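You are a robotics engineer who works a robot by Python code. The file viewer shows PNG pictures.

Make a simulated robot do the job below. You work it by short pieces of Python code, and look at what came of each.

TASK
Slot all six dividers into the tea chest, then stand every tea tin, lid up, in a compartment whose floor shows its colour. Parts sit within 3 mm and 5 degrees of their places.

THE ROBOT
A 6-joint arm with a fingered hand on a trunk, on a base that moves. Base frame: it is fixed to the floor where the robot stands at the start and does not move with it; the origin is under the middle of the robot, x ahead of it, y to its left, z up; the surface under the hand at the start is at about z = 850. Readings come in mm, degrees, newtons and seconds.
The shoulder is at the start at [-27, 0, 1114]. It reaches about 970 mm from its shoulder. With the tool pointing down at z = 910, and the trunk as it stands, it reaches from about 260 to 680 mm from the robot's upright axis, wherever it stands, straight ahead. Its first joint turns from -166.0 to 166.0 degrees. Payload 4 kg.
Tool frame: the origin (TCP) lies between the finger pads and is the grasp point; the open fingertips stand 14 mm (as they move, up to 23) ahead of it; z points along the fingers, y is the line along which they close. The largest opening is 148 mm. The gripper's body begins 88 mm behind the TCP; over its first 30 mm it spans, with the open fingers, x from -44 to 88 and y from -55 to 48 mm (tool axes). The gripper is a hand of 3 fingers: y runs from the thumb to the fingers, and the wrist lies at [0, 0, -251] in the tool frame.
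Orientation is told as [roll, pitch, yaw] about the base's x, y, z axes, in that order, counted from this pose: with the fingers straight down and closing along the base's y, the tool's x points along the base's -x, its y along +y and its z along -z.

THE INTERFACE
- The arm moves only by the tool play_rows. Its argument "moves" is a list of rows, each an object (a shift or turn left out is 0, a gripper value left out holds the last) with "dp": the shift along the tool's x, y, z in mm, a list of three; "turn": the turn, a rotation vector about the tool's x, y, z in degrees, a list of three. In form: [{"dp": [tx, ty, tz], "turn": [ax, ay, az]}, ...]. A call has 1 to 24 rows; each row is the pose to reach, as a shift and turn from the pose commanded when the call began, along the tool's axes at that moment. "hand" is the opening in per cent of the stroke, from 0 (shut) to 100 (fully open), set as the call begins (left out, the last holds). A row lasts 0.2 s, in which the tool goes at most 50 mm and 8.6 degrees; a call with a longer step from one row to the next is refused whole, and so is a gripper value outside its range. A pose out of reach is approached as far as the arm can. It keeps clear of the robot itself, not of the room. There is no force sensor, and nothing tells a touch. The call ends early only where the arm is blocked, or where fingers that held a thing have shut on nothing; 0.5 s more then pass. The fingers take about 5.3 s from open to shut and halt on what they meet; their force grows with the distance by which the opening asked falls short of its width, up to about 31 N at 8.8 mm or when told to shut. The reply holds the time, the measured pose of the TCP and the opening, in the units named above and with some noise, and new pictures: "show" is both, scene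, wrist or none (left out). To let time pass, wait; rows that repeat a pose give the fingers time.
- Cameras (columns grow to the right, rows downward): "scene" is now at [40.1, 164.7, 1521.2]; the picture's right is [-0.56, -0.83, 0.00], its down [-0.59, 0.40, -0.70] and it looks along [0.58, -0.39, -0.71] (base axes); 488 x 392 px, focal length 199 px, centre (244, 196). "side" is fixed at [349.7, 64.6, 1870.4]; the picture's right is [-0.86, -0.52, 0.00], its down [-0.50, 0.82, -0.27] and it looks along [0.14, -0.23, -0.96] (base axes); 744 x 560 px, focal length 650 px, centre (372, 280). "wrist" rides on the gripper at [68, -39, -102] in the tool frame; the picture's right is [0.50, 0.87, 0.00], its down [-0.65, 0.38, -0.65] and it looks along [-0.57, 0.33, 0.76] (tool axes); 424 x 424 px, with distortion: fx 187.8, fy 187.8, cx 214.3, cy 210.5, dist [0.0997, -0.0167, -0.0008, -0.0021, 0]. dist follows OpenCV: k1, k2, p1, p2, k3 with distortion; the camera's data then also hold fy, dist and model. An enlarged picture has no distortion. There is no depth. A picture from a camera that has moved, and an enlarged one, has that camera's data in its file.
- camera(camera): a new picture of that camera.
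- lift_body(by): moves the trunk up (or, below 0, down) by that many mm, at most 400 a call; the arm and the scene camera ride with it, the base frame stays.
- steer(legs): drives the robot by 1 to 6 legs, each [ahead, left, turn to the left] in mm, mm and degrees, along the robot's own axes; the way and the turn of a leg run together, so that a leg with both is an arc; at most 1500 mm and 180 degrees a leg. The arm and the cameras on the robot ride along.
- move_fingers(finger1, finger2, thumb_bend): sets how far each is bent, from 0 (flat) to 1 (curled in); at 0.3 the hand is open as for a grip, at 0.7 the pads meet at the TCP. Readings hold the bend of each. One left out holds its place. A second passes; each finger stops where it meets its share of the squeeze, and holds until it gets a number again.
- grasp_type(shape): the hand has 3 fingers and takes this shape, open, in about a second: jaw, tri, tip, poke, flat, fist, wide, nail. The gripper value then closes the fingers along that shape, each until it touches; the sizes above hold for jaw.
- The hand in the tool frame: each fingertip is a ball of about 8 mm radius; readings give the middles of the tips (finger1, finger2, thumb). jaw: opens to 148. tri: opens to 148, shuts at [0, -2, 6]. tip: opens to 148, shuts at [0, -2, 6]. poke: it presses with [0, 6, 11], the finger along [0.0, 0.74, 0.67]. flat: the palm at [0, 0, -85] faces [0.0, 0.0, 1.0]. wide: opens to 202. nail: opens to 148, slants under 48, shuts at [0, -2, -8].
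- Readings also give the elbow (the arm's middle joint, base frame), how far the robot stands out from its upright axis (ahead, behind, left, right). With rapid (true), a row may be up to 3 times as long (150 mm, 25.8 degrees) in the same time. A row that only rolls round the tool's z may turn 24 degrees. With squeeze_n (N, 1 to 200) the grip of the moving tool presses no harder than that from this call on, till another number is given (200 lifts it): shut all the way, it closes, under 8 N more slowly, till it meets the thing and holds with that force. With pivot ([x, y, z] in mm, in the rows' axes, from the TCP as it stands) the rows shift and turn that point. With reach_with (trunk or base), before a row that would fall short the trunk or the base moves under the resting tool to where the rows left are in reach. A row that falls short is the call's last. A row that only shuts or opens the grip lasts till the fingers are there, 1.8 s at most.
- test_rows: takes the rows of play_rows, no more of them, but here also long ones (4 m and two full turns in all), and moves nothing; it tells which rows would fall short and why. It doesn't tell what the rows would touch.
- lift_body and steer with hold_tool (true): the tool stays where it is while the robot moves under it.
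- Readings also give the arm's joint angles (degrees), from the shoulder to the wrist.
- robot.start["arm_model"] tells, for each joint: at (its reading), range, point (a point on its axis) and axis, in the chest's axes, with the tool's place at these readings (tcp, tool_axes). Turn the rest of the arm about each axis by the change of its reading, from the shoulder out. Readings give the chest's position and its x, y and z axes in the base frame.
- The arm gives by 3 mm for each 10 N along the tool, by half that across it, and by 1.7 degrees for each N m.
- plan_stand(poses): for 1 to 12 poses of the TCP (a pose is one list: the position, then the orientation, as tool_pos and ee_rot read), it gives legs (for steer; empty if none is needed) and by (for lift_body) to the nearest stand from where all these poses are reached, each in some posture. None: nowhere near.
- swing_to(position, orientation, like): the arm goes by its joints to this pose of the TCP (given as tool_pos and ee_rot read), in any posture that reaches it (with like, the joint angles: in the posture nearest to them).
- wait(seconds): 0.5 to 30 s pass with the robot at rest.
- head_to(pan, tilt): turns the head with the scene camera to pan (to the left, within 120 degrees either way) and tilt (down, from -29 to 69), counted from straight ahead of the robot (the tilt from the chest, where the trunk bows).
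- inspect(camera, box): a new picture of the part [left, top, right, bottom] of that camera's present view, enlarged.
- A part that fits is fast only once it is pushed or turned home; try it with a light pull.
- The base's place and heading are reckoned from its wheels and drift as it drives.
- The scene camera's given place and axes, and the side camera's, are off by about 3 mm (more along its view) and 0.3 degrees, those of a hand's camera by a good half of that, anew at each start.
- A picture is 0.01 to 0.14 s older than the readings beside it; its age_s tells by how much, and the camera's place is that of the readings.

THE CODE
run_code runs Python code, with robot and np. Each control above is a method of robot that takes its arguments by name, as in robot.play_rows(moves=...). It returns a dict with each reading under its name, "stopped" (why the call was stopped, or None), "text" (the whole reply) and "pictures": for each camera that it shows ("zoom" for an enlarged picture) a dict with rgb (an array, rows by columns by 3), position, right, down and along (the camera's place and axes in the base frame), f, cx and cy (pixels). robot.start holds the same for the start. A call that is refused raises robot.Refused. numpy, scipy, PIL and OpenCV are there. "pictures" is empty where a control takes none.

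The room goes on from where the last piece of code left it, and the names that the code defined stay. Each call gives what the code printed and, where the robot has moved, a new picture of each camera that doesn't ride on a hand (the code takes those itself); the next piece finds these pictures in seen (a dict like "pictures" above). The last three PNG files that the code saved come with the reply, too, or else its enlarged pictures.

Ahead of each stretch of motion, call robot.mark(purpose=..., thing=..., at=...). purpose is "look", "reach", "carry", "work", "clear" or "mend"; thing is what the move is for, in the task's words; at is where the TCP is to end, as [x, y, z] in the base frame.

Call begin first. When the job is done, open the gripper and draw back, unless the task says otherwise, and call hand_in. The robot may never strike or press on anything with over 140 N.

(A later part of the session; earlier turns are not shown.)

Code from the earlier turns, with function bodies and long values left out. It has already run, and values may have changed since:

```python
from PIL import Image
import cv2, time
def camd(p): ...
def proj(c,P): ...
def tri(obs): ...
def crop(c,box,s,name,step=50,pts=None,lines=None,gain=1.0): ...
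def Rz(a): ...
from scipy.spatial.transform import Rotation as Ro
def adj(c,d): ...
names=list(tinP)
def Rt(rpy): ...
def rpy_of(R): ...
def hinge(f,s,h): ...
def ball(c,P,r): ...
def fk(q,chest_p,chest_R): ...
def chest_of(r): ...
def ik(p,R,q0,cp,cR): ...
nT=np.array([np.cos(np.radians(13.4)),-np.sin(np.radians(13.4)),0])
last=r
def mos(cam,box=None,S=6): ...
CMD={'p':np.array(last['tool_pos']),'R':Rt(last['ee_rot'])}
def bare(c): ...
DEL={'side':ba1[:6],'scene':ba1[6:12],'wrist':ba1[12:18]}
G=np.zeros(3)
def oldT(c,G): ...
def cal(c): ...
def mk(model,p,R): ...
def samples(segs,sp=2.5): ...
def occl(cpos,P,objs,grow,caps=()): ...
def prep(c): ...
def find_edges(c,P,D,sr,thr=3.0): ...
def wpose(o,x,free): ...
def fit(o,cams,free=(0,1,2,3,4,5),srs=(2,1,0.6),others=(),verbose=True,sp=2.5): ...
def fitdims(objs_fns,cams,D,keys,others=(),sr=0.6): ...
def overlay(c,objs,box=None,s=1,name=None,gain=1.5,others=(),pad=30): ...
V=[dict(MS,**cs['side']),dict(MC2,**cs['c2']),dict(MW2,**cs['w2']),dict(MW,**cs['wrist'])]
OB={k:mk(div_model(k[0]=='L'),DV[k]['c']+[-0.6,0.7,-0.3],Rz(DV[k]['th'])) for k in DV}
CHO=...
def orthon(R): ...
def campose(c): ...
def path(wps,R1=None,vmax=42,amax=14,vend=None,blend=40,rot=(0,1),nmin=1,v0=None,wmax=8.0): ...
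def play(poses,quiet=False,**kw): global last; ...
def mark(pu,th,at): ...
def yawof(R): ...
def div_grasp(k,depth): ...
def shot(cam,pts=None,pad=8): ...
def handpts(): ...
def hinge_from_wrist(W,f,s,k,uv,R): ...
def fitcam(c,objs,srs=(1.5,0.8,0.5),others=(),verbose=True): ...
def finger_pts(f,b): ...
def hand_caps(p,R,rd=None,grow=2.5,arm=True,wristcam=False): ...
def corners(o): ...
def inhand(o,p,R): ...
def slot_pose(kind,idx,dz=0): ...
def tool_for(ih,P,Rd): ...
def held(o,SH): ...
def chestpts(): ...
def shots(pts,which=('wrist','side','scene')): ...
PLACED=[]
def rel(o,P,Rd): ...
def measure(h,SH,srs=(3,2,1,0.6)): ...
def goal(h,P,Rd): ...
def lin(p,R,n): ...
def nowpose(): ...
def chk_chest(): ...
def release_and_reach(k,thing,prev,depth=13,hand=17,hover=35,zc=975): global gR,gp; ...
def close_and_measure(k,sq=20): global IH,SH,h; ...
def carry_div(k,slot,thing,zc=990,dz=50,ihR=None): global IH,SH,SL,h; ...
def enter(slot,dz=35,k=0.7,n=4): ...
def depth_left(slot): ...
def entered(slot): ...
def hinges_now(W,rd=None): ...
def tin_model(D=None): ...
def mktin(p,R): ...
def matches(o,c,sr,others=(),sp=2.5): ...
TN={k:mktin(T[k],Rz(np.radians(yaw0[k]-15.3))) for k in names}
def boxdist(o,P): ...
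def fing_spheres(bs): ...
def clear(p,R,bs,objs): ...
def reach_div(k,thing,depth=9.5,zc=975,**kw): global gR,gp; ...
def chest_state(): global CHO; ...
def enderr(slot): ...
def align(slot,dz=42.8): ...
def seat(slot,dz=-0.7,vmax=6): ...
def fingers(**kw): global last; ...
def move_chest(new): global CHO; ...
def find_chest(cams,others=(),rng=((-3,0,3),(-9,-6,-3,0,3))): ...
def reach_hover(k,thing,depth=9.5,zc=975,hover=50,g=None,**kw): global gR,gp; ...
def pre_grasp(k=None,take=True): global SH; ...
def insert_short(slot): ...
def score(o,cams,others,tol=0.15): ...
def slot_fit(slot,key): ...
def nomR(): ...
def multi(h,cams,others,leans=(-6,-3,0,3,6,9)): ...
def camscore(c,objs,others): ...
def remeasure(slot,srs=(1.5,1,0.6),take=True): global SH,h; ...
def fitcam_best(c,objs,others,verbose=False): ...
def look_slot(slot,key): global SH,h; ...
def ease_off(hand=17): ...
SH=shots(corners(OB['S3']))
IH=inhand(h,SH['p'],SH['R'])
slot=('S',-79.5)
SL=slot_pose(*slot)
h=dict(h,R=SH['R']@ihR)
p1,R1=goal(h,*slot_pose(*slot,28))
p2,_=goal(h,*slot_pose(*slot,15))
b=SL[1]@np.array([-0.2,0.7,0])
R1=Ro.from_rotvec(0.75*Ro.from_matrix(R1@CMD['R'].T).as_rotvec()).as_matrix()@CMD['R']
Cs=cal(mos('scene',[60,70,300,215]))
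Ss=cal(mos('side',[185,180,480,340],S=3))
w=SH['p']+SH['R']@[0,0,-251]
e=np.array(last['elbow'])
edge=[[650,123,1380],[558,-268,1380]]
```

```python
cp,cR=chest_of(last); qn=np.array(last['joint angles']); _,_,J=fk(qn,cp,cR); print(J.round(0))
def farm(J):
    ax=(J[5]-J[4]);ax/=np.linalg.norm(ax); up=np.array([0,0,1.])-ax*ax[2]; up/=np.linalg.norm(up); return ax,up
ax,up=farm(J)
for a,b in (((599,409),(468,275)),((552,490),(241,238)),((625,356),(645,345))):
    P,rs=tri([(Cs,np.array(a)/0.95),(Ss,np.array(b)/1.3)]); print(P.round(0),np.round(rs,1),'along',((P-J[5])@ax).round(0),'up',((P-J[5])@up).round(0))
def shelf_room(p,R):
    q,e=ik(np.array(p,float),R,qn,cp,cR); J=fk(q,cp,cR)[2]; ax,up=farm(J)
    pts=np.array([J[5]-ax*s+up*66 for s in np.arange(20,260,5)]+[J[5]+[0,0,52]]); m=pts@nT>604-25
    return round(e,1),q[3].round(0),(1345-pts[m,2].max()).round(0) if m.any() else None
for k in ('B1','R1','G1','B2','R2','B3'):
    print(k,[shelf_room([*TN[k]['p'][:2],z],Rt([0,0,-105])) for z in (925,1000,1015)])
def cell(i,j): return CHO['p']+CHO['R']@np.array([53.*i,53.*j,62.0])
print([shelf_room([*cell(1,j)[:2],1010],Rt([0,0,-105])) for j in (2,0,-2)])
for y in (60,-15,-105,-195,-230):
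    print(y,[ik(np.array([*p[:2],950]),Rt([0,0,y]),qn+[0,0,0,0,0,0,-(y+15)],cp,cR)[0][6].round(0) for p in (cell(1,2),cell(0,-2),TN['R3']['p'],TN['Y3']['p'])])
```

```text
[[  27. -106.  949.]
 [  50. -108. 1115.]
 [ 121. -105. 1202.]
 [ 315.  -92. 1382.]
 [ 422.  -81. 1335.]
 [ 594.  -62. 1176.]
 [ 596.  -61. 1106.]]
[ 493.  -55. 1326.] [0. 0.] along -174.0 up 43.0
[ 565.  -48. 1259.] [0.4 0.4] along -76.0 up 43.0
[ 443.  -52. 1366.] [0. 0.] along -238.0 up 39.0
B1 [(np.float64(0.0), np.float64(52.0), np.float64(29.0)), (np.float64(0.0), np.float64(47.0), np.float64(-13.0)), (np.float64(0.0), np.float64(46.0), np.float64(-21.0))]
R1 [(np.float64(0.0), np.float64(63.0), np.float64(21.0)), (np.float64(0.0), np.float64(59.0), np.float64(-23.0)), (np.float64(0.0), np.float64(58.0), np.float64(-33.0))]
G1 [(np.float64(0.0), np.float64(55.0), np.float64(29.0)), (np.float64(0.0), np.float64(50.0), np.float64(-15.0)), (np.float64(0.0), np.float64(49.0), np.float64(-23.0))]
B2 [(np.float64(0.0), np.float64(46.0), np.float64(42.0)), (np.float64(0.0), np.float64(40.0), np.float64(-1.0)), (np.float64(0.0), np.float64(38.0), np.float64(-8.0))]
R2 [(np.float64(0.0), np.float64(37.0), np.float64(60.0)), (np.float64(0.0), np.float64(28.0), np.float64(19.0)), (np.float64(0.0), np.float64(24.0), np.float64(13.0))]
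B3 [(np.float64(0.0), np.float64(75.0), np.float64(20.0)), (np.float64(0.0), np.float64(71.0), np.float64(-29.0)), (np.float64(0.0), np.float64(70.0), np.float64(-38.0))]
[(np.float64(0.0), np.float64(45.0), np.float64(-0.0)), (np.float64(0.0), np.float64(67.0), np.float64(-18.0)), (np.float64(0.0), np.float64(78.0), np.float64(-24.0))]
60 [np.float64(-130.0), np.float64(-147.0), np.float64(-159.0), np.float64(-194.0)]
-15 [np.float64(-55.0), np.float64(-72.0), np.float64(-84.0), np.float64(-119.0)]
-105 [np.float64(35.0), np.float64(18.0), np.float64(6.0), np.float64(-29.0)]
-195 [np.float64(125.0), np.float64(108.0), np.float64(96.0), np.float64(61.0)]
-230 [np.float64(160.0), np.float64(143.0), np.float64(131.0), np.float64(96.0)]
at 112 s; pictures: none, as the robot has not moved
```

```python
ps=robot.camera(camera='scene')['pictures']['scene']; SCn=cal(dict(camd(ps),name='scene')); SCn['rgb']=ps['rgb']
SC0b=oldT(adj(camd(robot.start['pictures']['scene']),DEL['scene']),G); SC0b['rgb']=robot.start['pictures']['scene']['rgb']
def strip(c,box):
    l,t,r,b=box; m=c['rgb'][t:b,l:r].min(2)>215; ys,xs=np.nonzero(m); xs=xs+l+0.5;ys=ys+t+0.5; k=np.polyfit(xs,ys,1); return [(x,np.polyval(k,x)) for x in(xs.min(),xs.max())]
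a=strip(SC0b,(100,55,345,100)); b=strip(SCn,(20,70,320,135)); print(a,b)
for u,v in zip(a,b): P,rs=tri([(SC0b,u),(SCn,v)]); print(P.round(0),np.round(rs,1),(P@nT).round(0))
def shelf_room(p,R):
    q,e=ik(np.array(p,float),R,qn,cp,cR); J=fk(q,cp,cR)[2]; ax,up=farm(J); sd=np.cross(ax,up)
    pts=np.array([J[5]-ax*s+up*u+sd*w for s in np.arange(20,330,4) for u,w in((48,-12),(48,12),(40,-45),(40,45))]+[J[5]+[0,0,48]]); n=pts@nT
    d=np.hypot(np.maximum(604-n,0),np.maximum(1350-pts[:,2],0)); ins=(n>604)&(pts[:,2]>1350)
    return -1.0 if ins.any() else round(float(d.min()),0)
for k in ('B1','R1','G1','B2','R2','B3','O1','Y2','R3'):
    print(k,[shelf_room([*TN[k]['p'][:2],z],Rt([0,0,-105])) for z in (925,970,985,1000,1015)])
for i in (1,0,-1): print([[shelf_room([*cell(i,j)[:2],z],Rt([0,0,-105])) for z in (985,1005)] for j in (2,0,-2)])
for b in (0.5,0.52,0.54,0.56,0.58,0.6): print(b,[[ (round(float(np.hypot(*q[:2])),1),round(float(q[2]),1)) for q in finger_pts(f,b)[2:]] for f in('f1','th')])
TIH=np.array([0,2.0,3.0])
def tin_grasp(o,yaw):
    y0=yawof(o['R']); y=y0+90*np.round((yaw-y0)/90); R=Rt([0,0,y]); return o['p']-R@TIH,R,y
for k in names:
    print(k,[(y,clear(*tin_grasp(TN[k],y)[:2],[0.535]*3,{j:TN[j] for j in TN if j!=k})[0][:2]) for y in(-15,-105,-195,75)])
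```

```text
[(np.float64(121.5), np.float64(91.7712689806832)), (np.float64(329.5), np.float64(68.42816420638977))] [(np.float64(35.5), np.float64(124.77531363736605)), (np.float64(303.5), np.float64(79.64352015819733))]
[ 658.  119. 1352.] [0.4 0.4] 613.0
[ 519. -503. 1349.] [1.9 1.9] 622.0
B1 [58.0, 32.0, 24.0, 15.0, 6.0]
R1 [51.0, 25.0, 16.0, 7.0, -1.0]
G1 [57.0, 32.0, 23.0, 14.0, 5.0]
B2 [69.0, 43.0, 34.0, 26.0, 17.0]
R2 [86.0, 59.0, 51.0, 43.0, 36.0]
B3 [50.0, 25.0, 16.0, 7.0, -1.0]
O1 [54.0, 29.0, 20.0, 10.0, 1.0]
Y2 [68.0, 40.0, 30.0, 20.0, 9.0]
R3 [74.0, 50.0, 41.0, 31.0, 20.0]
[[45.0, 30.0], [32.0, 18.0], [27.0, 14.0]]
[[51.0, 37.0], [48.0, 34.0], [48.0, 34.0]]
[[71.0, 57.0], [73.0, 59.0], [78.0, 64.0]]
0.5 [[(53.4, -9.5), (44.1, 11.6)], [(49.7, -10.6), (44.6, 11.8)]]
0.52 [[(50.9, -9.2), (40.3, 11.2)], [(46.9, -10.8), (40.8, 11.4)]]
0.54 [[(48.4, -9.1), (36.6, 10.7)], [(44.0, -11.0), (37.2, 10.9)]]
0.56 [[(45.8, -9.0), (32.9, 10.0)], [(41.3, -11.4), (33.5, 10.2)]]
0.58 [[(43.3, -9.0), (29.3, 9.2)], [(38.5, -11.9), (29.9, 9.4)]]
0.6 [[(40.8, -9.1), (25.8, 8.3)], [(35.8, -12.5), (26.4, 8.4)]]
B1 [(-15, (-2.6, 'B3')), (-105, (-9.8, 'B3')), (-195, (-6.9, 'B3')), (75, (11.9, 'B3'))]
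R1 [(-15, (-13.5, 'G1')), (-105, (-9.4, 'O1')), (-195, (-0.5, 'O2')), (75, (-4.4, 'G1'))]
G1 [(-15, (-11.0, 'B2')), (-105, (-6.0, 'B2')), (-195, (-13.4, 'R1')), (75, (-10.8, 'R1'))]
B2 [(-15, (6.3, 'R2')), (-105, (-3.5, 'G1')), (-195, (-10.8, 'G1')), (75, (-6.9, 'G1'))]
R2 [(-15, (1.3, 'Y2')), (-105, (-3.3, 'Y2')), (-195, (1.9, 'Y2')), (75, (9.9, 'B2'))]
B3 [(-15, (-2.9, 'B1')), (-105, (9.9, 'R3')), (-195, (-7.3, 'B1')), (75, (-10.1, 'B1'))]
O1 [(-15, (-3.1, 'O2')), (-105, (-7.5, 'G2')), (-195, (-10.7, 'R1')), (75, (-12.3, 'R1'))]
O2 [(-15, (1.4, 'G1')), (-105, (-3.1, 'O3')), (-195, (-3.1, 'O1')), (75, (-3.2, 'G1'))]
Y1 [(-15, (-11.3, 'Y2')), (-105, (-8.6, 'Y2')), (-195, (-5.2, 'G3')), (75, (3.5, 'Y2'))]
Y2 [(-15, (1.4, 'R2')), (-105, (-2.9, 'Y3')), (-195, (-13.0, 'Y1')), (75, (-6.3, 'Y1'))]
R3 [(-15, (-5.0, 'G2')), (-105, (14.2, 'G2')), (-195, (7.7, 'B3')), (75, (4.5, 'B3'))]
G2 [(-15, (9.0, 'R3')), (-105, (2.3, 'R3')), (-195, (-3.6, 'O1')), (75, (4.4, 'O1'))]
O3 [(-15, (-3.2, 'G3')), (-105, (2.3, 'G3')), (-195, (1.6, 'G2')), (75, (-3.1, 'O2'))]
G3 [(-15, (-3.0, 'Y3')), (-105, (-0.2, 'Y3')), (-195, (-5.0, 'Y1')), (75, (-7.1, 'Y1'))]
Y3 [(-15, (4.5, 'Y2')), (-105, (-0.2, 'G3')), (-195, (-2.9, 'G3')), (75, (-2.9, 'Y2'))]
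at 112 s; pictures: none, as the robot has not moved
```

```python
COL={'Y':2,'G':1,'R':0,'O':-1,'B':-2}; YAWS=(-15,-105,-195)
cells=[(i,j) for i in(1,0,-1) for j in range(2,-3,-1)]
def plan_order(bo=0.525,filled0=frozenset(),yaw0=-15,beam=4000,droppen=4,show=1):
    CT={c:mktin(cell(*c),CHO['R']) for c in cells}; nm=list(TN)
    pc={(k,y):{j:clear(*tin_grasp(TN[k],y)[:2],[bo]*3,{j:TN[j]})[0][0] for j in nm if j!=k} for k in nm for y in YAWS}
    cc={(c,y):{d:clear(*tin_grasp(CT[c],y)[:2],[bo]*3,{d:CT[d]})[0][0] for d in cells if d!=c} for c in cells for y in YAWS}
    py={(k,y):tin_grasp(TN[k],y)[2] for k in nm for y in YAWS}
    uT=np.array([-nT[1],nT[0],0])
    front={k:[j for j in nm if (TN[k]['p']-TN[j]['p'])@nT>40 and abs((TN[k]['p']-TN[j]['p'])@uT)<50] for k in nm}
    left={k:[j for j in nm if abs((TN[k]['p']-TN[j]['p'])@nT)<40 and (TN[j]['p']-TN[k]['p'])@uT>40] for k in nm}
    B={(frozenset(nm),filled0,yaw0):(0,[])}
    for step in range(len(nm)):
        N={}
        for (rem,fil,ly),(cost,seq) in B.items():
            for k in rem:
                base=cost+(2.0*sum(j in rem for j in front[k]) if TN[k]['p']@nT>620 else 0)+0.25*sum(j in rem for j in left[k])
                for y in YAWS:
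                    m=min([pc[k,y][j] for j in rem if j!=k]+[99])
                    if m<-1: continue
                    c1=base+max(0,5-m)**2*0.4+(abs(py[k,y]-(ly-25))/90)**2*0.6
                    for i in(1,0,-1):
                        c=(i,COL[k[0]])
                        if c in fil: continue
                        for y2 in YAWS:
                            m2=min([cc[c,y2][d] for d in fil]+[99]); drop=m2<0
                            c2=c1+(droppen+(1.5 if i==1 else 0) if drop else max(0,4-m2)*0.2)+(abs(y2-25-py[k,y])/90)**2*0.6
                            key=(rem-{k},fil|{c},y2)
                            if key not in N or N[key][0]>c2: N[key]=(c2,seq+[(k,y,m,c,y2,m2)])
        hs=lambda key:droppen*mindrop(key[1])
        B=dict(sorted(N.items(),key=lambda t:t[1][0]+hs(t[0]))[:beam])
    best=sorted(B.values(),key=lambda t:t[0])
    for cost,seq in best[:show]:
        print(round(cost,1))
        for s in seq: print('  ',s)
    return best[0][1]
from functools import lru_cache
@lru_cache(None)
def mindrop(fil):
    if len(fil)==15: return 0
    return min((sum((c[0]+a,c[1]+b) in fil for a,b in((1,0),(-1,0),(0,1),(0,-1)))>1 or (c[0]-1,c[1]) in fil)+mindrop(fil|{c}) for c in cells if c not in fil)
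t0=time.time(); ORDER=plan_order(beam=1200); print(time.time()-t0)
```

```text
37.7
   ('G2', -15, 7.9, (1, 1), -15, 99)
   ('R3', -15, 23.6, (1, 0), -15, 8.4)
   ('O2', -15, 0.3, (1, -1), -15, 8.4)
   ('B3', -105, 12.0, (1, -2), -15, 8.4)
   ('O1', -105, 5.4, (0, -1), -105, 1.3)
   ('O3', -195, 22.9, (-1, -1), -105, 8.4)
   ('B1', -105, 30.7, (-1, -2), -15, 1.3)
   ('Y3', -15, 3.4, (-1, 2), -15, 58.1)
   ('G3', -105, 14.5, (0, 1), -105, 1.3)
   ('R1', -195, 9.4, (-1, 0), -195, 1.3)
   ('Y1', -195, 2.6, (1, 2), -195, 1.3)
   ('G1', -195, 11.7, (-1, 1), -105, -12.9)
   ('Y2', -105, 20.5, (0, 2), -105, -13.3)
   ('B2', -105, 10.7, (0, -2), -105, -13.3)
   ('R2', -105, 99, (0, 0), -105, -13.3)
5.064945459365845
at 112 s; pictures: none, as the robot has not moved
```

```python
t0=time.time(); ORDER=plan_order(beam=14000,show=2); print(time.time()-t0)
```

```text
37.7
   ('G2', -15, 7.9, (1, 1), -15, 99)
   ('R3', -15, 23.6, (1, 0), -15, 8.4)
   ('O2', -15, 0.3, (1, -1), -15, 8.4)
   ('B3', -105, 12.0, (1, -2), -15, 8.4)
   ('O1', -105, 5.4, (0, -1), -105, 1.3)
   ('O3', -195, 22.9, (-1, -1), -105, 8.4)
   ('B1', -105, 30.7, (-1, -2), -15, 1.3)
   ('Y3', -15, 3.4, (-1, 2), -15, 58.1)
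   ('G3', -105, 14.5, (0, 1), -105, 1.3)
   ('R1', -195, 9.4, (-1, 0), -195, 1.3)
   ('Y1', -195, 2.6, (1, 2), -195, 1.3)
   ('G1', -195, 11.7, (-1, 1), -105, -12.9)
   ('Y2', -105, 20.5, (0, 2), -105, -13.3)
   ('B2', -105, 10.7, (0, -2), -105, -13.3)
   ('R2', -105, 99, (0, 0), -105, -13.3)
37.9
   ('G2', -15, 7.9, (1, 1), -15, 99)
   ('R3', -15, 23.6, (1, 0), -15, 8.4)
   ('O2', -15, 0.3, (1, -1), -15, 8.4)
   ('B3', -105, 12.0, (1, -2), -15, 8.4)
   ('O1', -105, 5.4, (0, -1), -105, 1.3)
   ('O3', -195, 22.9, (-1, -1), -105, 8.4)
   ('B1', -105, 30.7, (-1, -2), -15, 1.3)
   ('Y3', -15, 3.4, (-1, 2), -15, 58.1)
   ('G3', -105, 14.5, (0, 1), -105, 1.3)
   ('R1', -195, 9.4, (-1, 0), -195, 1.3)
   ('Y1', -195, 2.6, (1, 2), -195, 1.3)
   ('G1', -195, 11.7, (-1, 1), -105, -12.9)
   ('Y2', -105, 20.5, (0, 2), -105, -13.3)
   ('B2', -105, 10.7, (0, -2), -15, -12.9)
   ('R2', -15, 99, (0, 0), -15, -13.3)
41.77048707008362
at 112 s; pictures: none, as the robot has not moved
```

```python
gp,gR,gy=tin_grasp(TN['G2'],-15); mark('reach','green tea tin',gp); p0=CMD['p'].copy()
play(path([[p0[0],p0[1],972],[gp[0],gp[1],972],gp+[0,0,26]],gR,blend=[(35,60),(50,20)],rot=(0.1,0.9),vmax=36,amax=10),hand=42)
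err=pre_grasp(); print(hinges_now(SH['wrist'])); s_=chest_state()
tipsw=[SH['p']+SH['R']@np.array(t) for t in last['fingertips']]
W=SH['wrist']; crop(W,[500,500,2100,1800],0.7,'b.png',0,gain=2,lines=[ball(W,t,8) for t in tipsw])
overlay(s_['side'],[CHO]+PLACED,s=900,name='c.png');
```

```text
t 114.7 n 11 [554.1, -260.9, 950.6] [-0.2, -0.2, 14.2] err [ 1.1 -0.8 -0.1] open 61.9 [0.53, 0.53, 0.53] [[34.0, 20.7, 6.0], [-34.2, 20.0, 5.6], [0.3, -38.6, 6.4]] chest [20.9, -105.4, 1119.5]
fitcam 1217 0.94 dpos [-1.03 -2.51 -0.04] drot [ 0.12 -0.01 -0.02]
true err [ 0.12 -0.71  0.54] [ 0.02 -0.28 -0.05]
{('th', 0): (array([ 61.12663652, -44.90425041]), np.int64(6304)), ('th', 1): (array([ 46.35352349, -15.46211099]), np.int64(2874)), ('f1', 0): (array([ 59.57425977, -44.18195227]), np.int64(8026)), ('f1', 1): (array([ 52.65883031, -11.52043578]), np.int64(2871))}
chest moved [0.01 0.03 0.  ] 0.006 ['side 948/948 0.04']
   0 [25.93  0.01 40.1 ] [ 0.   -0.11  0.01] ['side 296/297 0.02', 'scene 293/293 0.12']
   1 [-26.     0.11  39.98] [-0.01 -0.03 -0.  ] ['side 296/297 0.02', 'scene 292/292 0.10']
   2 [ 0.55 79.05 40.17] [-0.16 -0.07 89.96] ['side 160/160 0.02', 'scene 138/138 0.07']
   3 [ 0.38 26.31 39.81] [-0.08 -2.51 90.01] ['side 157/157 0.02', 'scene 117/135 0.09']
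   4 [ -1.28 -26.35  39.62] [-0.22  0.46 90.07] ['side 167/167 0.03', 'scene 142/142 0.10']
   5 [  0.08 -79.71  39.3 ] [-0.64  0.05 90.11] ['side 161/161 0.01', 'scene 137/137 0.21']
at 115 s; pictures: scene, side, a.png, b.png, c.png
```

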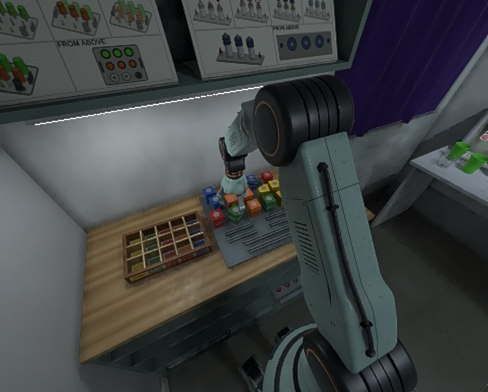

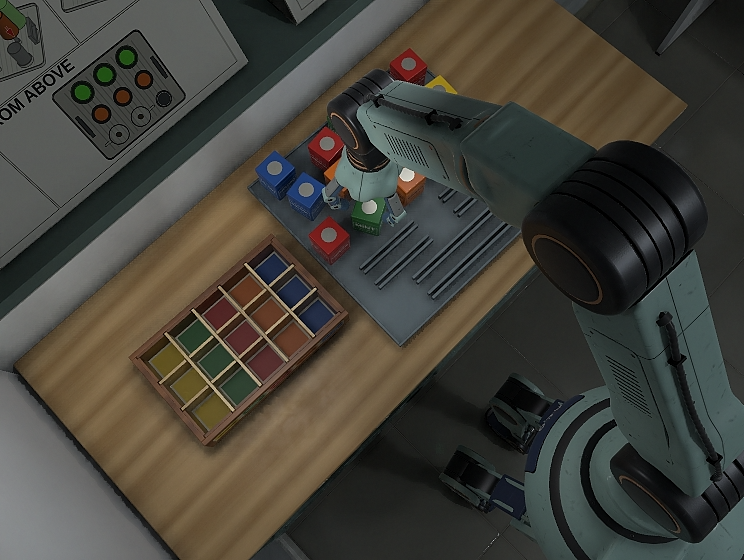

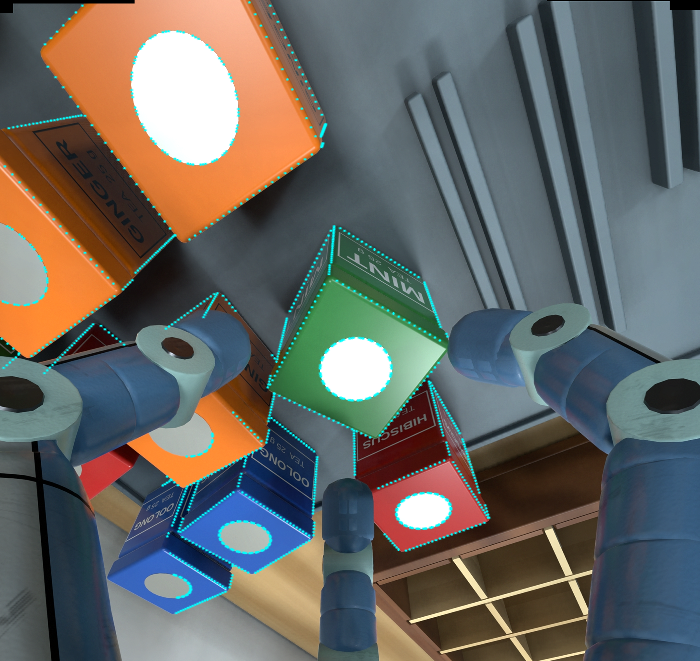

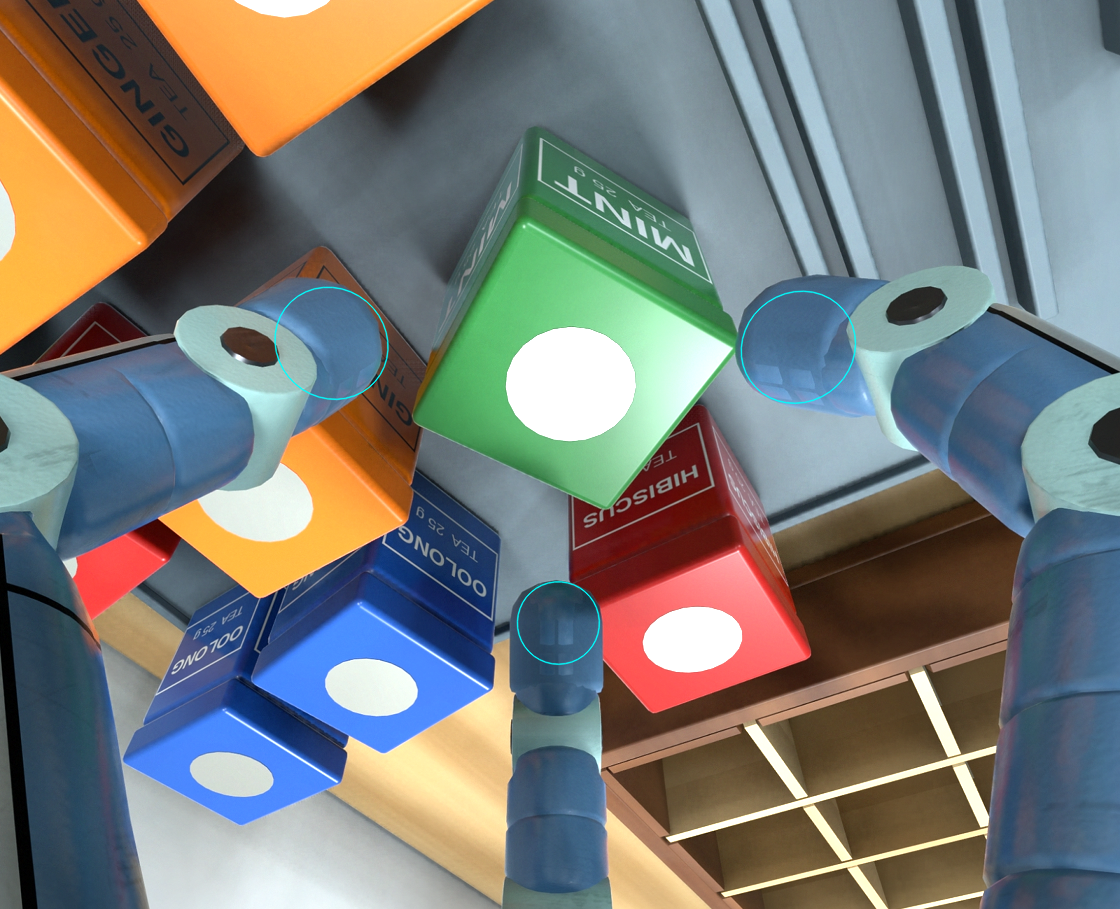

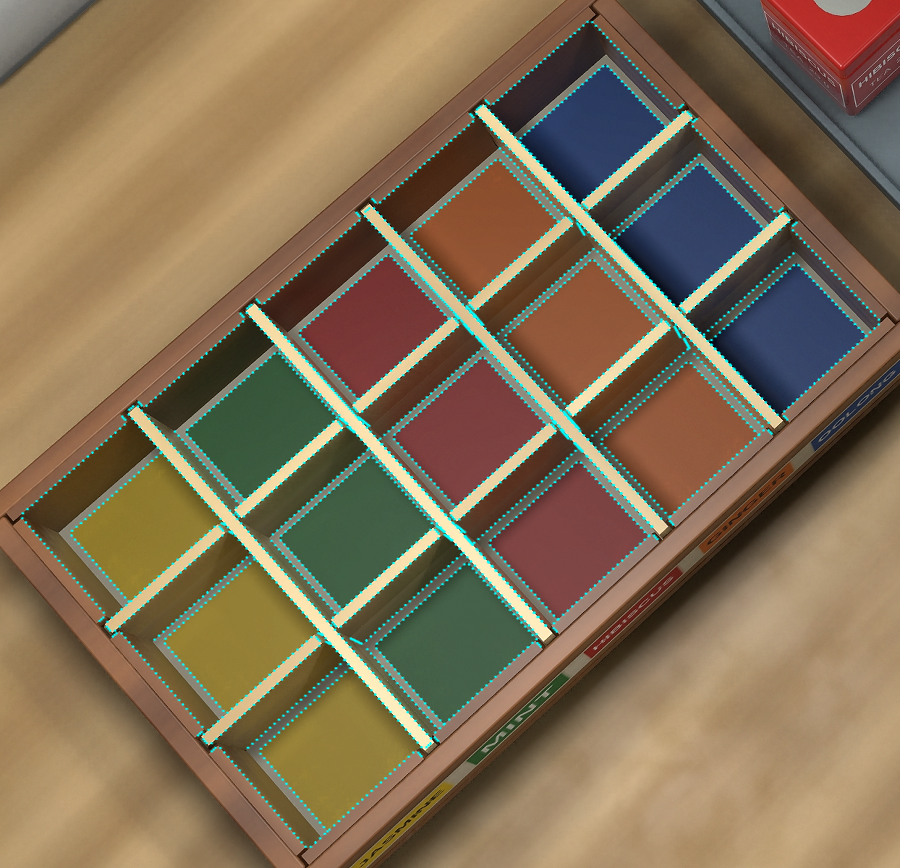

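```python
FT={'f':np.array([[8,41,-40,25.5,-10.5],[22.9,51.6,-41.1,39.1,-9.7],[39.7,59.6,-44.2,52.7,-11.5],[82,66.4,-48.2,78.1,-16.7]]),'t':np.array([[9,43.4,-39.6,21.4,-14.1],[21,52.2,-41.2,32.1,-14.3],[38.6,61.1,-44.9,46.4,-15.5],[82,66.4,-48.2,78.1,-16.7]])}
def finger_pts(f,b):
    r=82-(b-0.3)*185; Tb=FT[f[0]]; v=[np.interp(r,Tb[:,0],Tb[:,i]) for i in range(1,5)]
    return np.array([hinge(f,0,[a,0,z]) for a,z in((32,-101.5),(v[0],v[1]),(v[2],v[3]),(r,6))])
for i in range(2,6): PLACED[i]=dict(PLACED[i],R=slot_pose('S',0)[1])
TIH=np.array([0,2.0,-1.5])
gp,gR,gy=tin_grasp(TN['G2'],-15); print(clear(gp,gR,[0.53]*3,TN))
play(path([gp-0.6*err],gR,vmax=10,amax=6))
play([(CMD['p'],CMD['R'])],hand=0,squeeze_n=10)
def tin_in_hand(k):
    global SH,h,IH
    SH=shots(corners(TN[k])); rest=[TN[j] for j in TN if j!=k]
    SH['wristf']=SH['wrist']
    h=fit(TN[k],[SH['wrist']],others=rest,srs=(4,3,2,1,0.6)); IH=inhand(h,SH['p'],SH['R']); print('in hand',IH[0].round(2),'moved',(h['p']-TN[k]['p']).round(1))
    overlay(SH['wrist'],[h],s=800,name='a.png',pad=200,gain=2)
tin_in_hand('G2')
```

```text
[(3.1, 'G2', 'f2'), (5.7, 'R3', 'f2'), (10.6, 'O3', 'th')]
t 116.1 n 5 [553.0, -260.0, 918.5] [-0.2, -0.2, 14.2] err [ 0.  -0.4 -1.4] open 61.9 [0.53, 0.53, 0.53] [[34.0, 20.7, 6.0], [-34.2, 20.0, 5.6], [0.3, -38.6, 6.4]] chest [20.8, -105.4, 1119.5]
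t 117.8 n 1 [553.1, -259.9, 918.4] [-0.2, -0.2, 14.2] err [ 0.1 -0.3 -1.5] open 43.4 [0.57, 0.57, 0.6] [[28.3, 14.8, 6.4], [-29.0, 15.1, 6.0], [0.1, -24.9, 5.6]] chest [20.8, -105.4, 1119.5]
[ 553.64 -255.61  920.59] [-0.59 -1.79 14.23] ['wrist 167/174 0.07']
in hand [-0.78  3.35 -2.42] moved [ 1.1  2.5 -1.1]
at 118 s; pictures: scene, side, a.png
```

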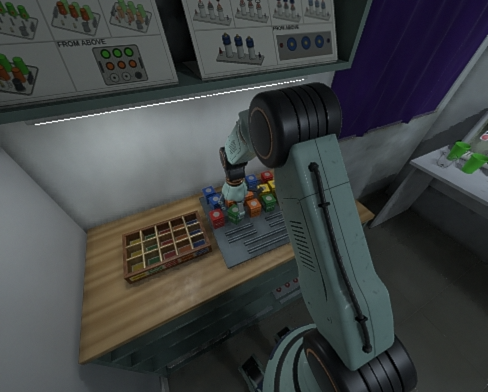

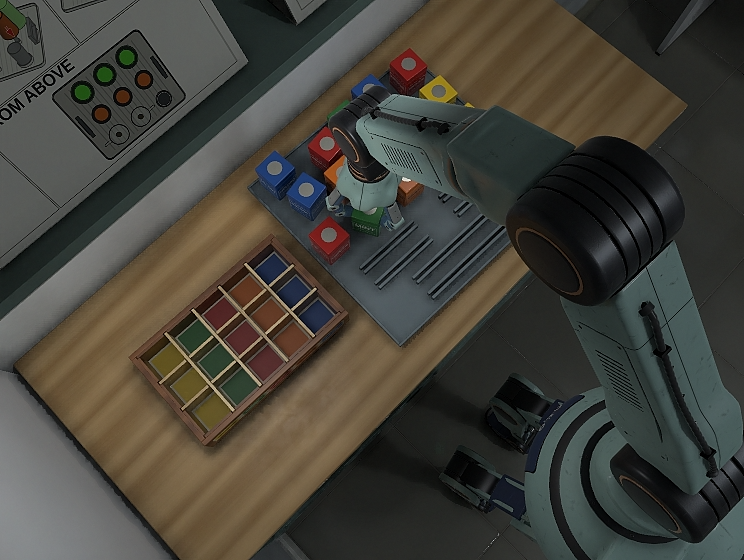

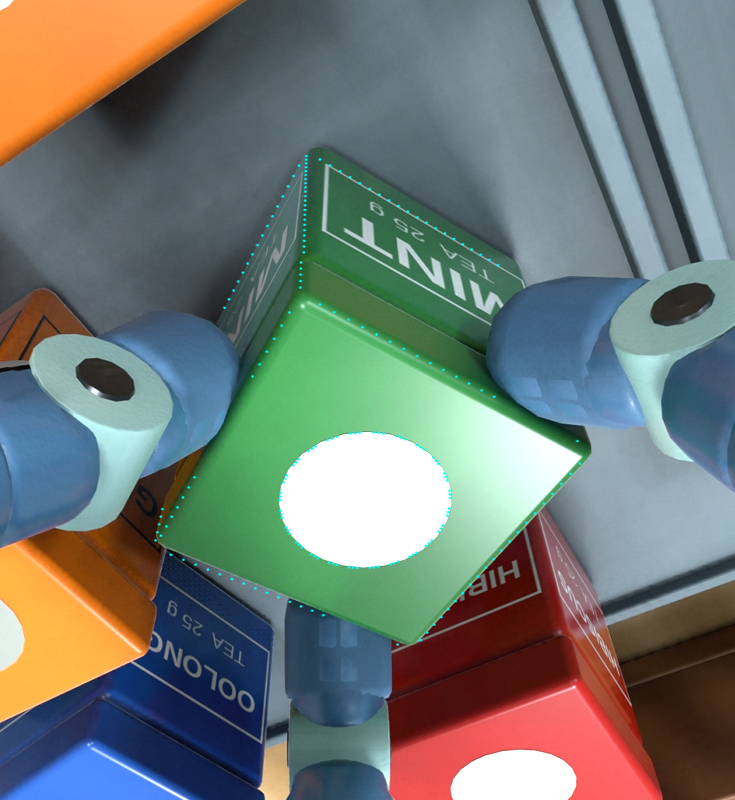

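```python
def multitin(h,cams,others,starts=None,verbose=True):
    out=[]
    for rv in starts or [(0,0,0),(0,0,-5),(0,0,5),(0,0,-10),(0,0,10),(3,0,0),(-3,0,0),(0,3,0),(0,-3,0)]:
        o=fit(dict(h,R=h['R']@Ro.from_rotvec(rv,degrees=True).as_matrix()),cams,others=others,srs=(3,2,1.2,0.7),verbose=False); out.append((score(o,cams,others,0.15),o))
    s,o=max(out,key=lambda t:t[0])
    if verbose: print('  ',[round(s) for s,_ in out],o['info'])
    return o
rest=[TN[j] for j in TN if j!='G2']
SH['wristf']=fitcam(SH['wrist'],rest+[CHO]+PLACED,srs=(2.5,1.2,0.6),others=[h]); SH['scenef']=fitcam(SH['scene'],rest,others=[h])
h=multitin(h,[SH['wristf'],SH['side']],rest); print(h['p']-TN['G2']['p'],Ro.from_matrix(TN['G2']['R'].T@h['R']).as_rotvec(degrees=True)); IH=inhand(h,SH['p'],SH['R']); print(IH[0])
overlay(SH['wristf'],[h],s=800,name='a.png',pad=200,gain=2); overlay(SH['side'],[h],s=600,name='b.png',pad=100,gain=2);
```

```text
fitcam 1112 0.58 dpos [-1.23 -0.91  1.72] drot [-0.09  0.07 -0.09]
fitcam 587 0.46 dpos [ 1.28  0.26 -0.11] drot [-0.03  0.1  -0.06]
   [146, 147, 146, 139, 145, 125, 139, 147, 109] ['wrist 178/179 0.06', 'side 33/74 0.09']
[ 0.4502929   1.86055846 -0.7386791 ] [-0.83659841 -1.32244772 -0.03621968]
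[ 0.0193141   2.86952993 -2.80227446]
at 118 s; pictures: a.png, b.png
```

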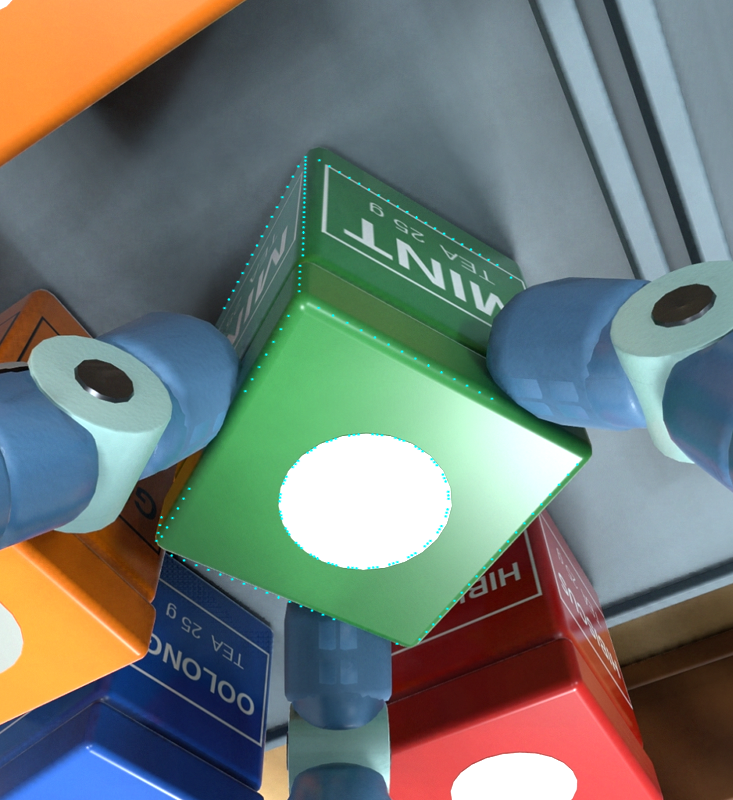

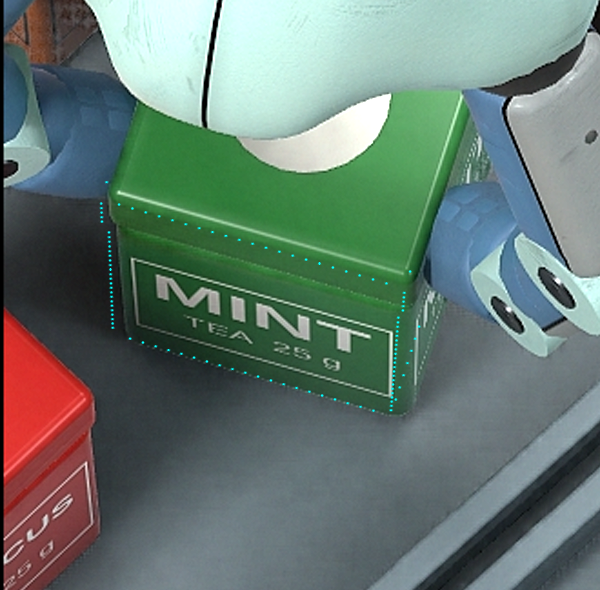

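```python
CU={}
for k in names:
    uv=proj(V[0],[TN[k]['p']+TN[k]['R']@np.array([a*16,b*16,0]) for a in(-1,1) for b in(-1,1)]).astype(int); px=V[0]['rgb'][uv[:,1],uv[:,0]].astype(float).mean(0); c_=px/px.sum()-1/3; CU.setdefault(k[0],[]).append(c_); TN[k]['col']=k[0]
CU={k:np.mean(v,0) for k,v in CU.items()}; print({k:v.round(2) for k,v in CU.items()})
def find_edges_col(c,P,D,sr,ctr,sgn,col):
    g=prep(c); uv=proj(c,P); t=proj(c,P+D*0.5)-uv; tl=np.linalg.norm(t,axis=1); t/=tl[:,None]+1e-9; n=np.stack([-t[:,1],t[:,0]],1)
    n*=np.sign(((uv-proj(c,ctr))*n).sum(1))[:,None]*sgn[:,None]
    dep=(P-c['pos'])@c['R'][2]; ppm=c['f']/np.maximum(dep,1); pm=np.median(ppm)
    srp=np.clip(sr*ppm,2.0,70); w=int(max(5,2*1.1*pm)); Rm=int(np.ceil(srp.max()))+w//2+3; ss=np.arange(-Rm,Rm+0.01,0.5); pr=0
    for k in(-2,0,2):
        xy=uv[:,None,:]+n[:,None,:]*ss[None,:,None]+t[:,None,:]*k-0.5
        pr=pr+cv2.remap(g,xy[:,:,0].astype(np.float32),xy[:,:,1].astype(np.float32),cv2.INTER_LINEAR)/3
    ch=(pr+2)/(pr+2).sum(2,keepdims=True)-1/3; L=np.linalg.norm(CU[col]); u=CU[col]/L; a=ch@u
    tn=np.clip((a-np.linalg.norm(ch-a[:,:,None]*u,axis=2))/L,-0.1,1.0)
    cs_=np.concatenate([np.zeros((len(P),1)),np.cumsum(tn,1)],1); idx=np.arange(w,len(ss)-w)
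    st=((cs_[:,idx]-cs_[:,idx-w])-(cs_[:,idx+w+1]-cs_[:,idx+1]))/w; s1=ss[idx]
    pk=np.zeros_like(st,bool); pk[:,1:-1]=(st[:,1:-1]>=st[:,:-2])&(st[:,1:-1]>st[:,2:])
    sc=st*pk*(np.abs(s1)[None]<=srp[:,None])*np.exp(-0.3*(s1[None]/srp[:,None])**2); k=sc.argmax(1); ii=np.arange(len(P))
    gr=np.linalg.norm(pr[:,idx+1]-pr[:,idx-1],axis=2)**3*(np.abs(s1[None]-s1[k][:,None])<=max(1.5,0.25*pm)); off=(gr*s1).sum(1)/(gr.sum(1)+1e-9)
    H,W=g.shape[:2]; ok=(sc.max(1)>0.13)&(dep>20)&(uv[:,0]>8)&(uv[:,1]>8)&(uv[:,0]<W-8)&(uv[:,1]<H-8)&(pr.sum(2).min(1)>0.5)&(tl>0.1*ppm)
    return uv+n*off[:,None],n,ok,ppm
def matches(o,c,sr,others=(),sp=2.5):
    Pl,Dl,I,Fr=samples(o['segs'],1.2 if 'sil' in o else sp); P=Pl@o['R'].T+o['p']; D=Dl@o['R'].T
    v=~occl(c['pos'],P,[o]+list(others),[-0.05]+[1.2 if 'sil' in q else 0.7 for q in others],c.get('caps',()))
    v&=(P-c['pos'])@c['R'][2]>20
    if 'sil' in o:
        d=(c['pos']-P)@o['R']; v&=(d*o['sil'][I,0]).sum(1)*(d*o['sil'][I,1]).sum(1)<0
    if v.sum()==0: return None
    if 'col' in o:
        dsc=I[v]>=16; ctr=np.where(dsc[:,None],o['p'],o['p']-30*o['R'][:,2])
        e,n,ok,ppm=find_edges_col(c,P[v],D[v],sr,ctr,np.where(dsc,-1,1),o['col'])
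    else: e,n,ok,ppm=find_edges(c,P[v],D[v],sr)
    if ok.sum()==0: return None
    return dict(Pl=Pl[v][ok],e=e[ok],n=n[ok],ppm=ppm[ok],I=I[v][ok],Fr=Fr[v][ok],nv=int(v.sum()))
for cams in ([SH['wristf']],[SH['wristf'],SH['side'],SH['scenef']],[SH['side'],SH['scenef']]):
    h=multitin(TN['G2'],cams,rest); print(h['p']-TN['G2']['p'],Ro.from_matrix(TN['G2']['R'].T@h['R']).as_rotvec(degrees=True))
h=multitin(TN['G2'],[SH['wristf'],SH['side'],SH['scenef']],rest); IH=inhand(h,SH['p'],SH['R']); print(IH[0])
overlay(SH['wristf'],[h],s=800,name='a.png',pad=100,gain=2); overlay(SH['side'],[h],s=600,name='b.png',pad=100,gain=2);
```

```text
{'B': array([-0.18, -0.04,  0.22]), 'R': array([ 0.33, -0.16, -0.17]), 'G': array([-0.08,  0.14, -0.06]), 'O': array([ 0.22, -0.03, -0.19]), 'Y': array([ 0.16,  0.08, -0.24])}
   [168, 168, 168, 168, 168, 168, 168, 168, 116] ['wrist 181/210 0.02']
[-0.2664483   1.24825001  0.57678894] [0.23265744 0.44214977 0.17087982]
   [348, 348, 348, 348, 348, 348, 348, 348, 348] ['wrist 182/211 0.02', 'side 89/91 0.10', 'scene 186/187 0.22']
[-0.30442071  1.21500396  0.653401  ] [0.10466551 0.40208419 0.04746651]
   [200, 200, 200, 200, 200, 200, 156, 200, 200] ['side 82/92 0.05', 'scene 182/186 0.22']
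[-0.25307095  1.14177447  0.55719422] [ 0.16747206 -0.00360572 -0.09552019]
   [348, 348, 348, 348, 348, 348, 348, 348, 348] ['wrist 182/211 0.02', 'side 89/91 0.10', 'scene 186/187 0.22']
[ 0.90280142  2.42719484 -4.19798577]
at 118 s; pictures: a.png, b.png
```

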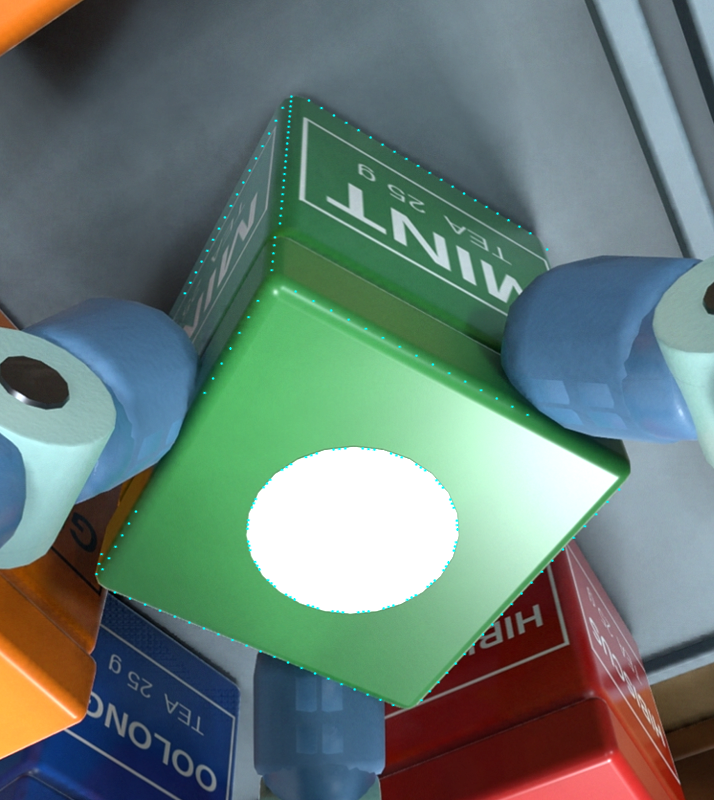

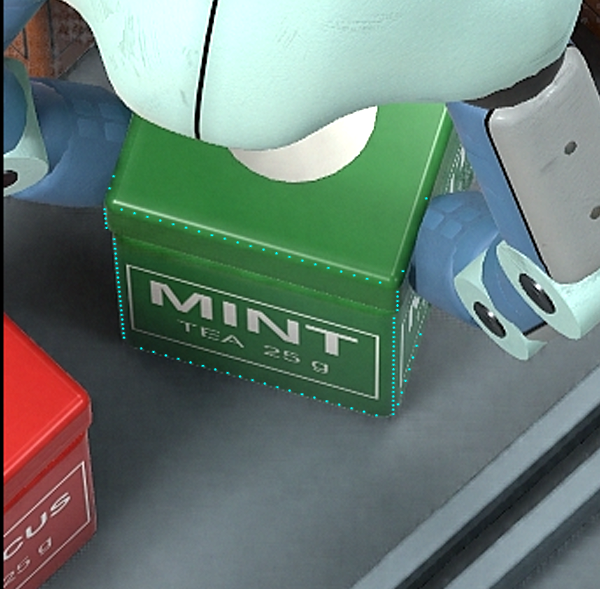

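```python
IN={}
CN={'G':'green tea tin','R':'red tea tin','O':'orange tea tin','B':'blue tea tin','Y':'yellow tea tin'}
TP=np.array([[x,y,z] for x in np.linspace(-23.1,23.1,7) for y in np.linspace(-23.1,23.1,7) for z in(-62,-47,-31,-15,0) if max(abs(x),abs(y))>23 or z==-62])
def obstacles(skip=None):
    d={k:o for k,o in TN.items() if k!=skip}; d.update({str(c):o for c,o in IN.items()}); d['chest']=CHO; d.update({'d%d'%i:o for i,o in enumerate(PLACED)}); return d
def check_path(poses,bs,obs,ih=None,start=None,shelf=True):
    prev=start or (CMD['p'],CMD['R']); FP,FR,_=fing_spheres(bs); A=[];Bq=[]
    for p,R in poses:
        for t in(0.25,0.5,0.75,1):
            q=prev[0]+t*(p-prev[0]); Rq=Ro.from_rotvec(t*Ro.from_matrix(R@prev[1].T).as_rotvec()).as_matrix()@prev[1]; A.append(FP@Rq.T+q)
            if ih is not None: Bq.append((TP@ih[1].T+ih[0])@Rq.T+q)
        prev=(p,R)
    n=len(A); A=np.vstack(A); res=[]
    for k,o in obs.items():
        d=(boxdist(o,A).reshape(n,-1)-FR).min(1); res.append((round(float(d.min()),1),'finger',k,int(d.argmin())//4))
        if ih is not None: d=boxdist(o,np.vstack(Bq)).reshape(n,-1).min(1); res.append((round(float(d.min()),1),'tin',k,int(d.argmin())//4))
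    sr=min(shelf_room(p,R) for p,R in poses[::2]) if shelf else None
    return sorted(res)[:3],sr
def cell_pose(c,dz=0,yaw=None):
    y0=yawof(CHO['R']); y=y0 if yaw is None else y0+90*np.round((yaw-y0)/90)
    return cell(*c)+[0,0,dz],Rz(np.radians(y))
def tin_rel(o,c):
    P,Rd=cell_pose(c,0,yawof(o['R'])); Rc=CHO['R']; b=(o['p']-62*o['R'][:,2]-(P-[0,0,62]))@Rc; t=(o['p']-P)@Rc; rv=Rc.T@Ro.from_matrix(o['R']@Rd.T).as_rotvec(degrees=True)
    return b,t,rv
def tin_measure(c,multi_=True):
    global SH,h
    W=SH.get('wristf',SH['wrist']); rp=W['R']@(h['p']-W['pos']); rR=W['R']@h['R']
    SH=shots(chestpts()); at=lambda W:dict(h,p=W['pos']+W['R'].T@rp,R=orthon(W['R'].T@rR)); h0=at(SH['wrist'])
    objs=[CHO]+PLACED+list(IN.values())
    SH['scenef']=fitcam(SH['scene'],objs,srs=(1.5,0.6),others=[h0],verbose=False); SH['wristf']=fitcam_best(SH['wrist'],objs,[h0],True)
    h0=at(SH['wristf']); h=multitin(h0,[SH['wristf'],SH['scenef'],SH['side']],objs,starts=[(0,0,0),(3,0,0),(-3,0,0),(0,3,0),(0,-3,0)] if multi_ else [(0,0,0)])
    b,t,rv=tin_rel(h,c); print('  bottom',b.round(2),'top',t.round(2),'rot',rv.round(2),'slip',(h['p']-h0['p']).round(2),Ro.from_matrix(h['R']@h0['R'].T).as_rotvec(degrees=True).round(1))
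    i1=overlay(SH['wristf'],[h]+objs,box=[350,250,2250,1950],s=0.4,gain=1.8); uv=proj(SH['scenef'],h['p'])[0]; i2=overlay(SH['scenef'],[h],box=[int(uv[0])-150,int(uv[1])-130,int(uv[0])+150,int(uv[1])+210],s=2,gain=1.8,others=objs)
    Image.fromarray(np.hstack([i1,i2])).save('a.png'); return b,t,rv
def carry_path(c,yaw,zc=995,via=(),dz=50):
    ty=yaw+yawof(h['R'])-rpy_of(CMD['R'])[2]; tp,tR=tool_for(IH,*cell_pose(c,dz,ty)); p0=CMD['p'].copy()
    return path([[p0[0],p0[1],zc],*via,[tp[0],tp[1],zc],tp],tR,blend=[(22,25)]+[40]*len(via)+[(35,20)],rot=(0.2,0.88),v0=(10,12),vmax=36,amax=10),tp,tR
k,c,yaw='G2',(1,1),-15
ps1,tp,tR=carry_path(c,yaw); print(tp,rpy_of(tR)); chk=check_path(ps1,last['bend'],obstacles(k),IH); print(chk)
assert chk[0][0][0]>5 and chk[1]>12
mark('carry',CN[k[0]],tp-[0,0,50]); play(ps1); tin_measure(c);
```

```text
[682.04575889  47.90665149 969.38220632] [ -0.19811098  -0.68358673 -15.20618643]
([(9.6, 'finger', 'R3', 0), (9.9, 'tin', 'd2', 15), (10.1, 'tin', 'd0', 15)], 26.0)
t 121.5 n 16 [683.2, 47.6, 968.8] [-0.3, -0.6, -15.0] err [ 1.2 -0.3 -0.6] open 43.2 [0.57, 0.56, 0.6] [[27.0, 15.8, 5.9], [-30.1, 15.7, 6.2], [0.1, -24.4, 5.2]] chest [20.9, -105.4, 1119.5]
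  cam [964] 1040 [-2.5 -1.1  1. ] [-0.04 -0.03 -0.07]
   [231, 231, 232, 231, 232] ['wrist 155/216 0.04', 'scene 137/216 0.12']
  bottom [ 1.25 -1.19 48.37] top [ 1.41  0.63 48.34] rot [-1.68  0.14 -0.37] slip [0.51 0.96 0.01] [-1.7  0.7 -0.7]
at 121 s; pictures: scene, side, a.png
```

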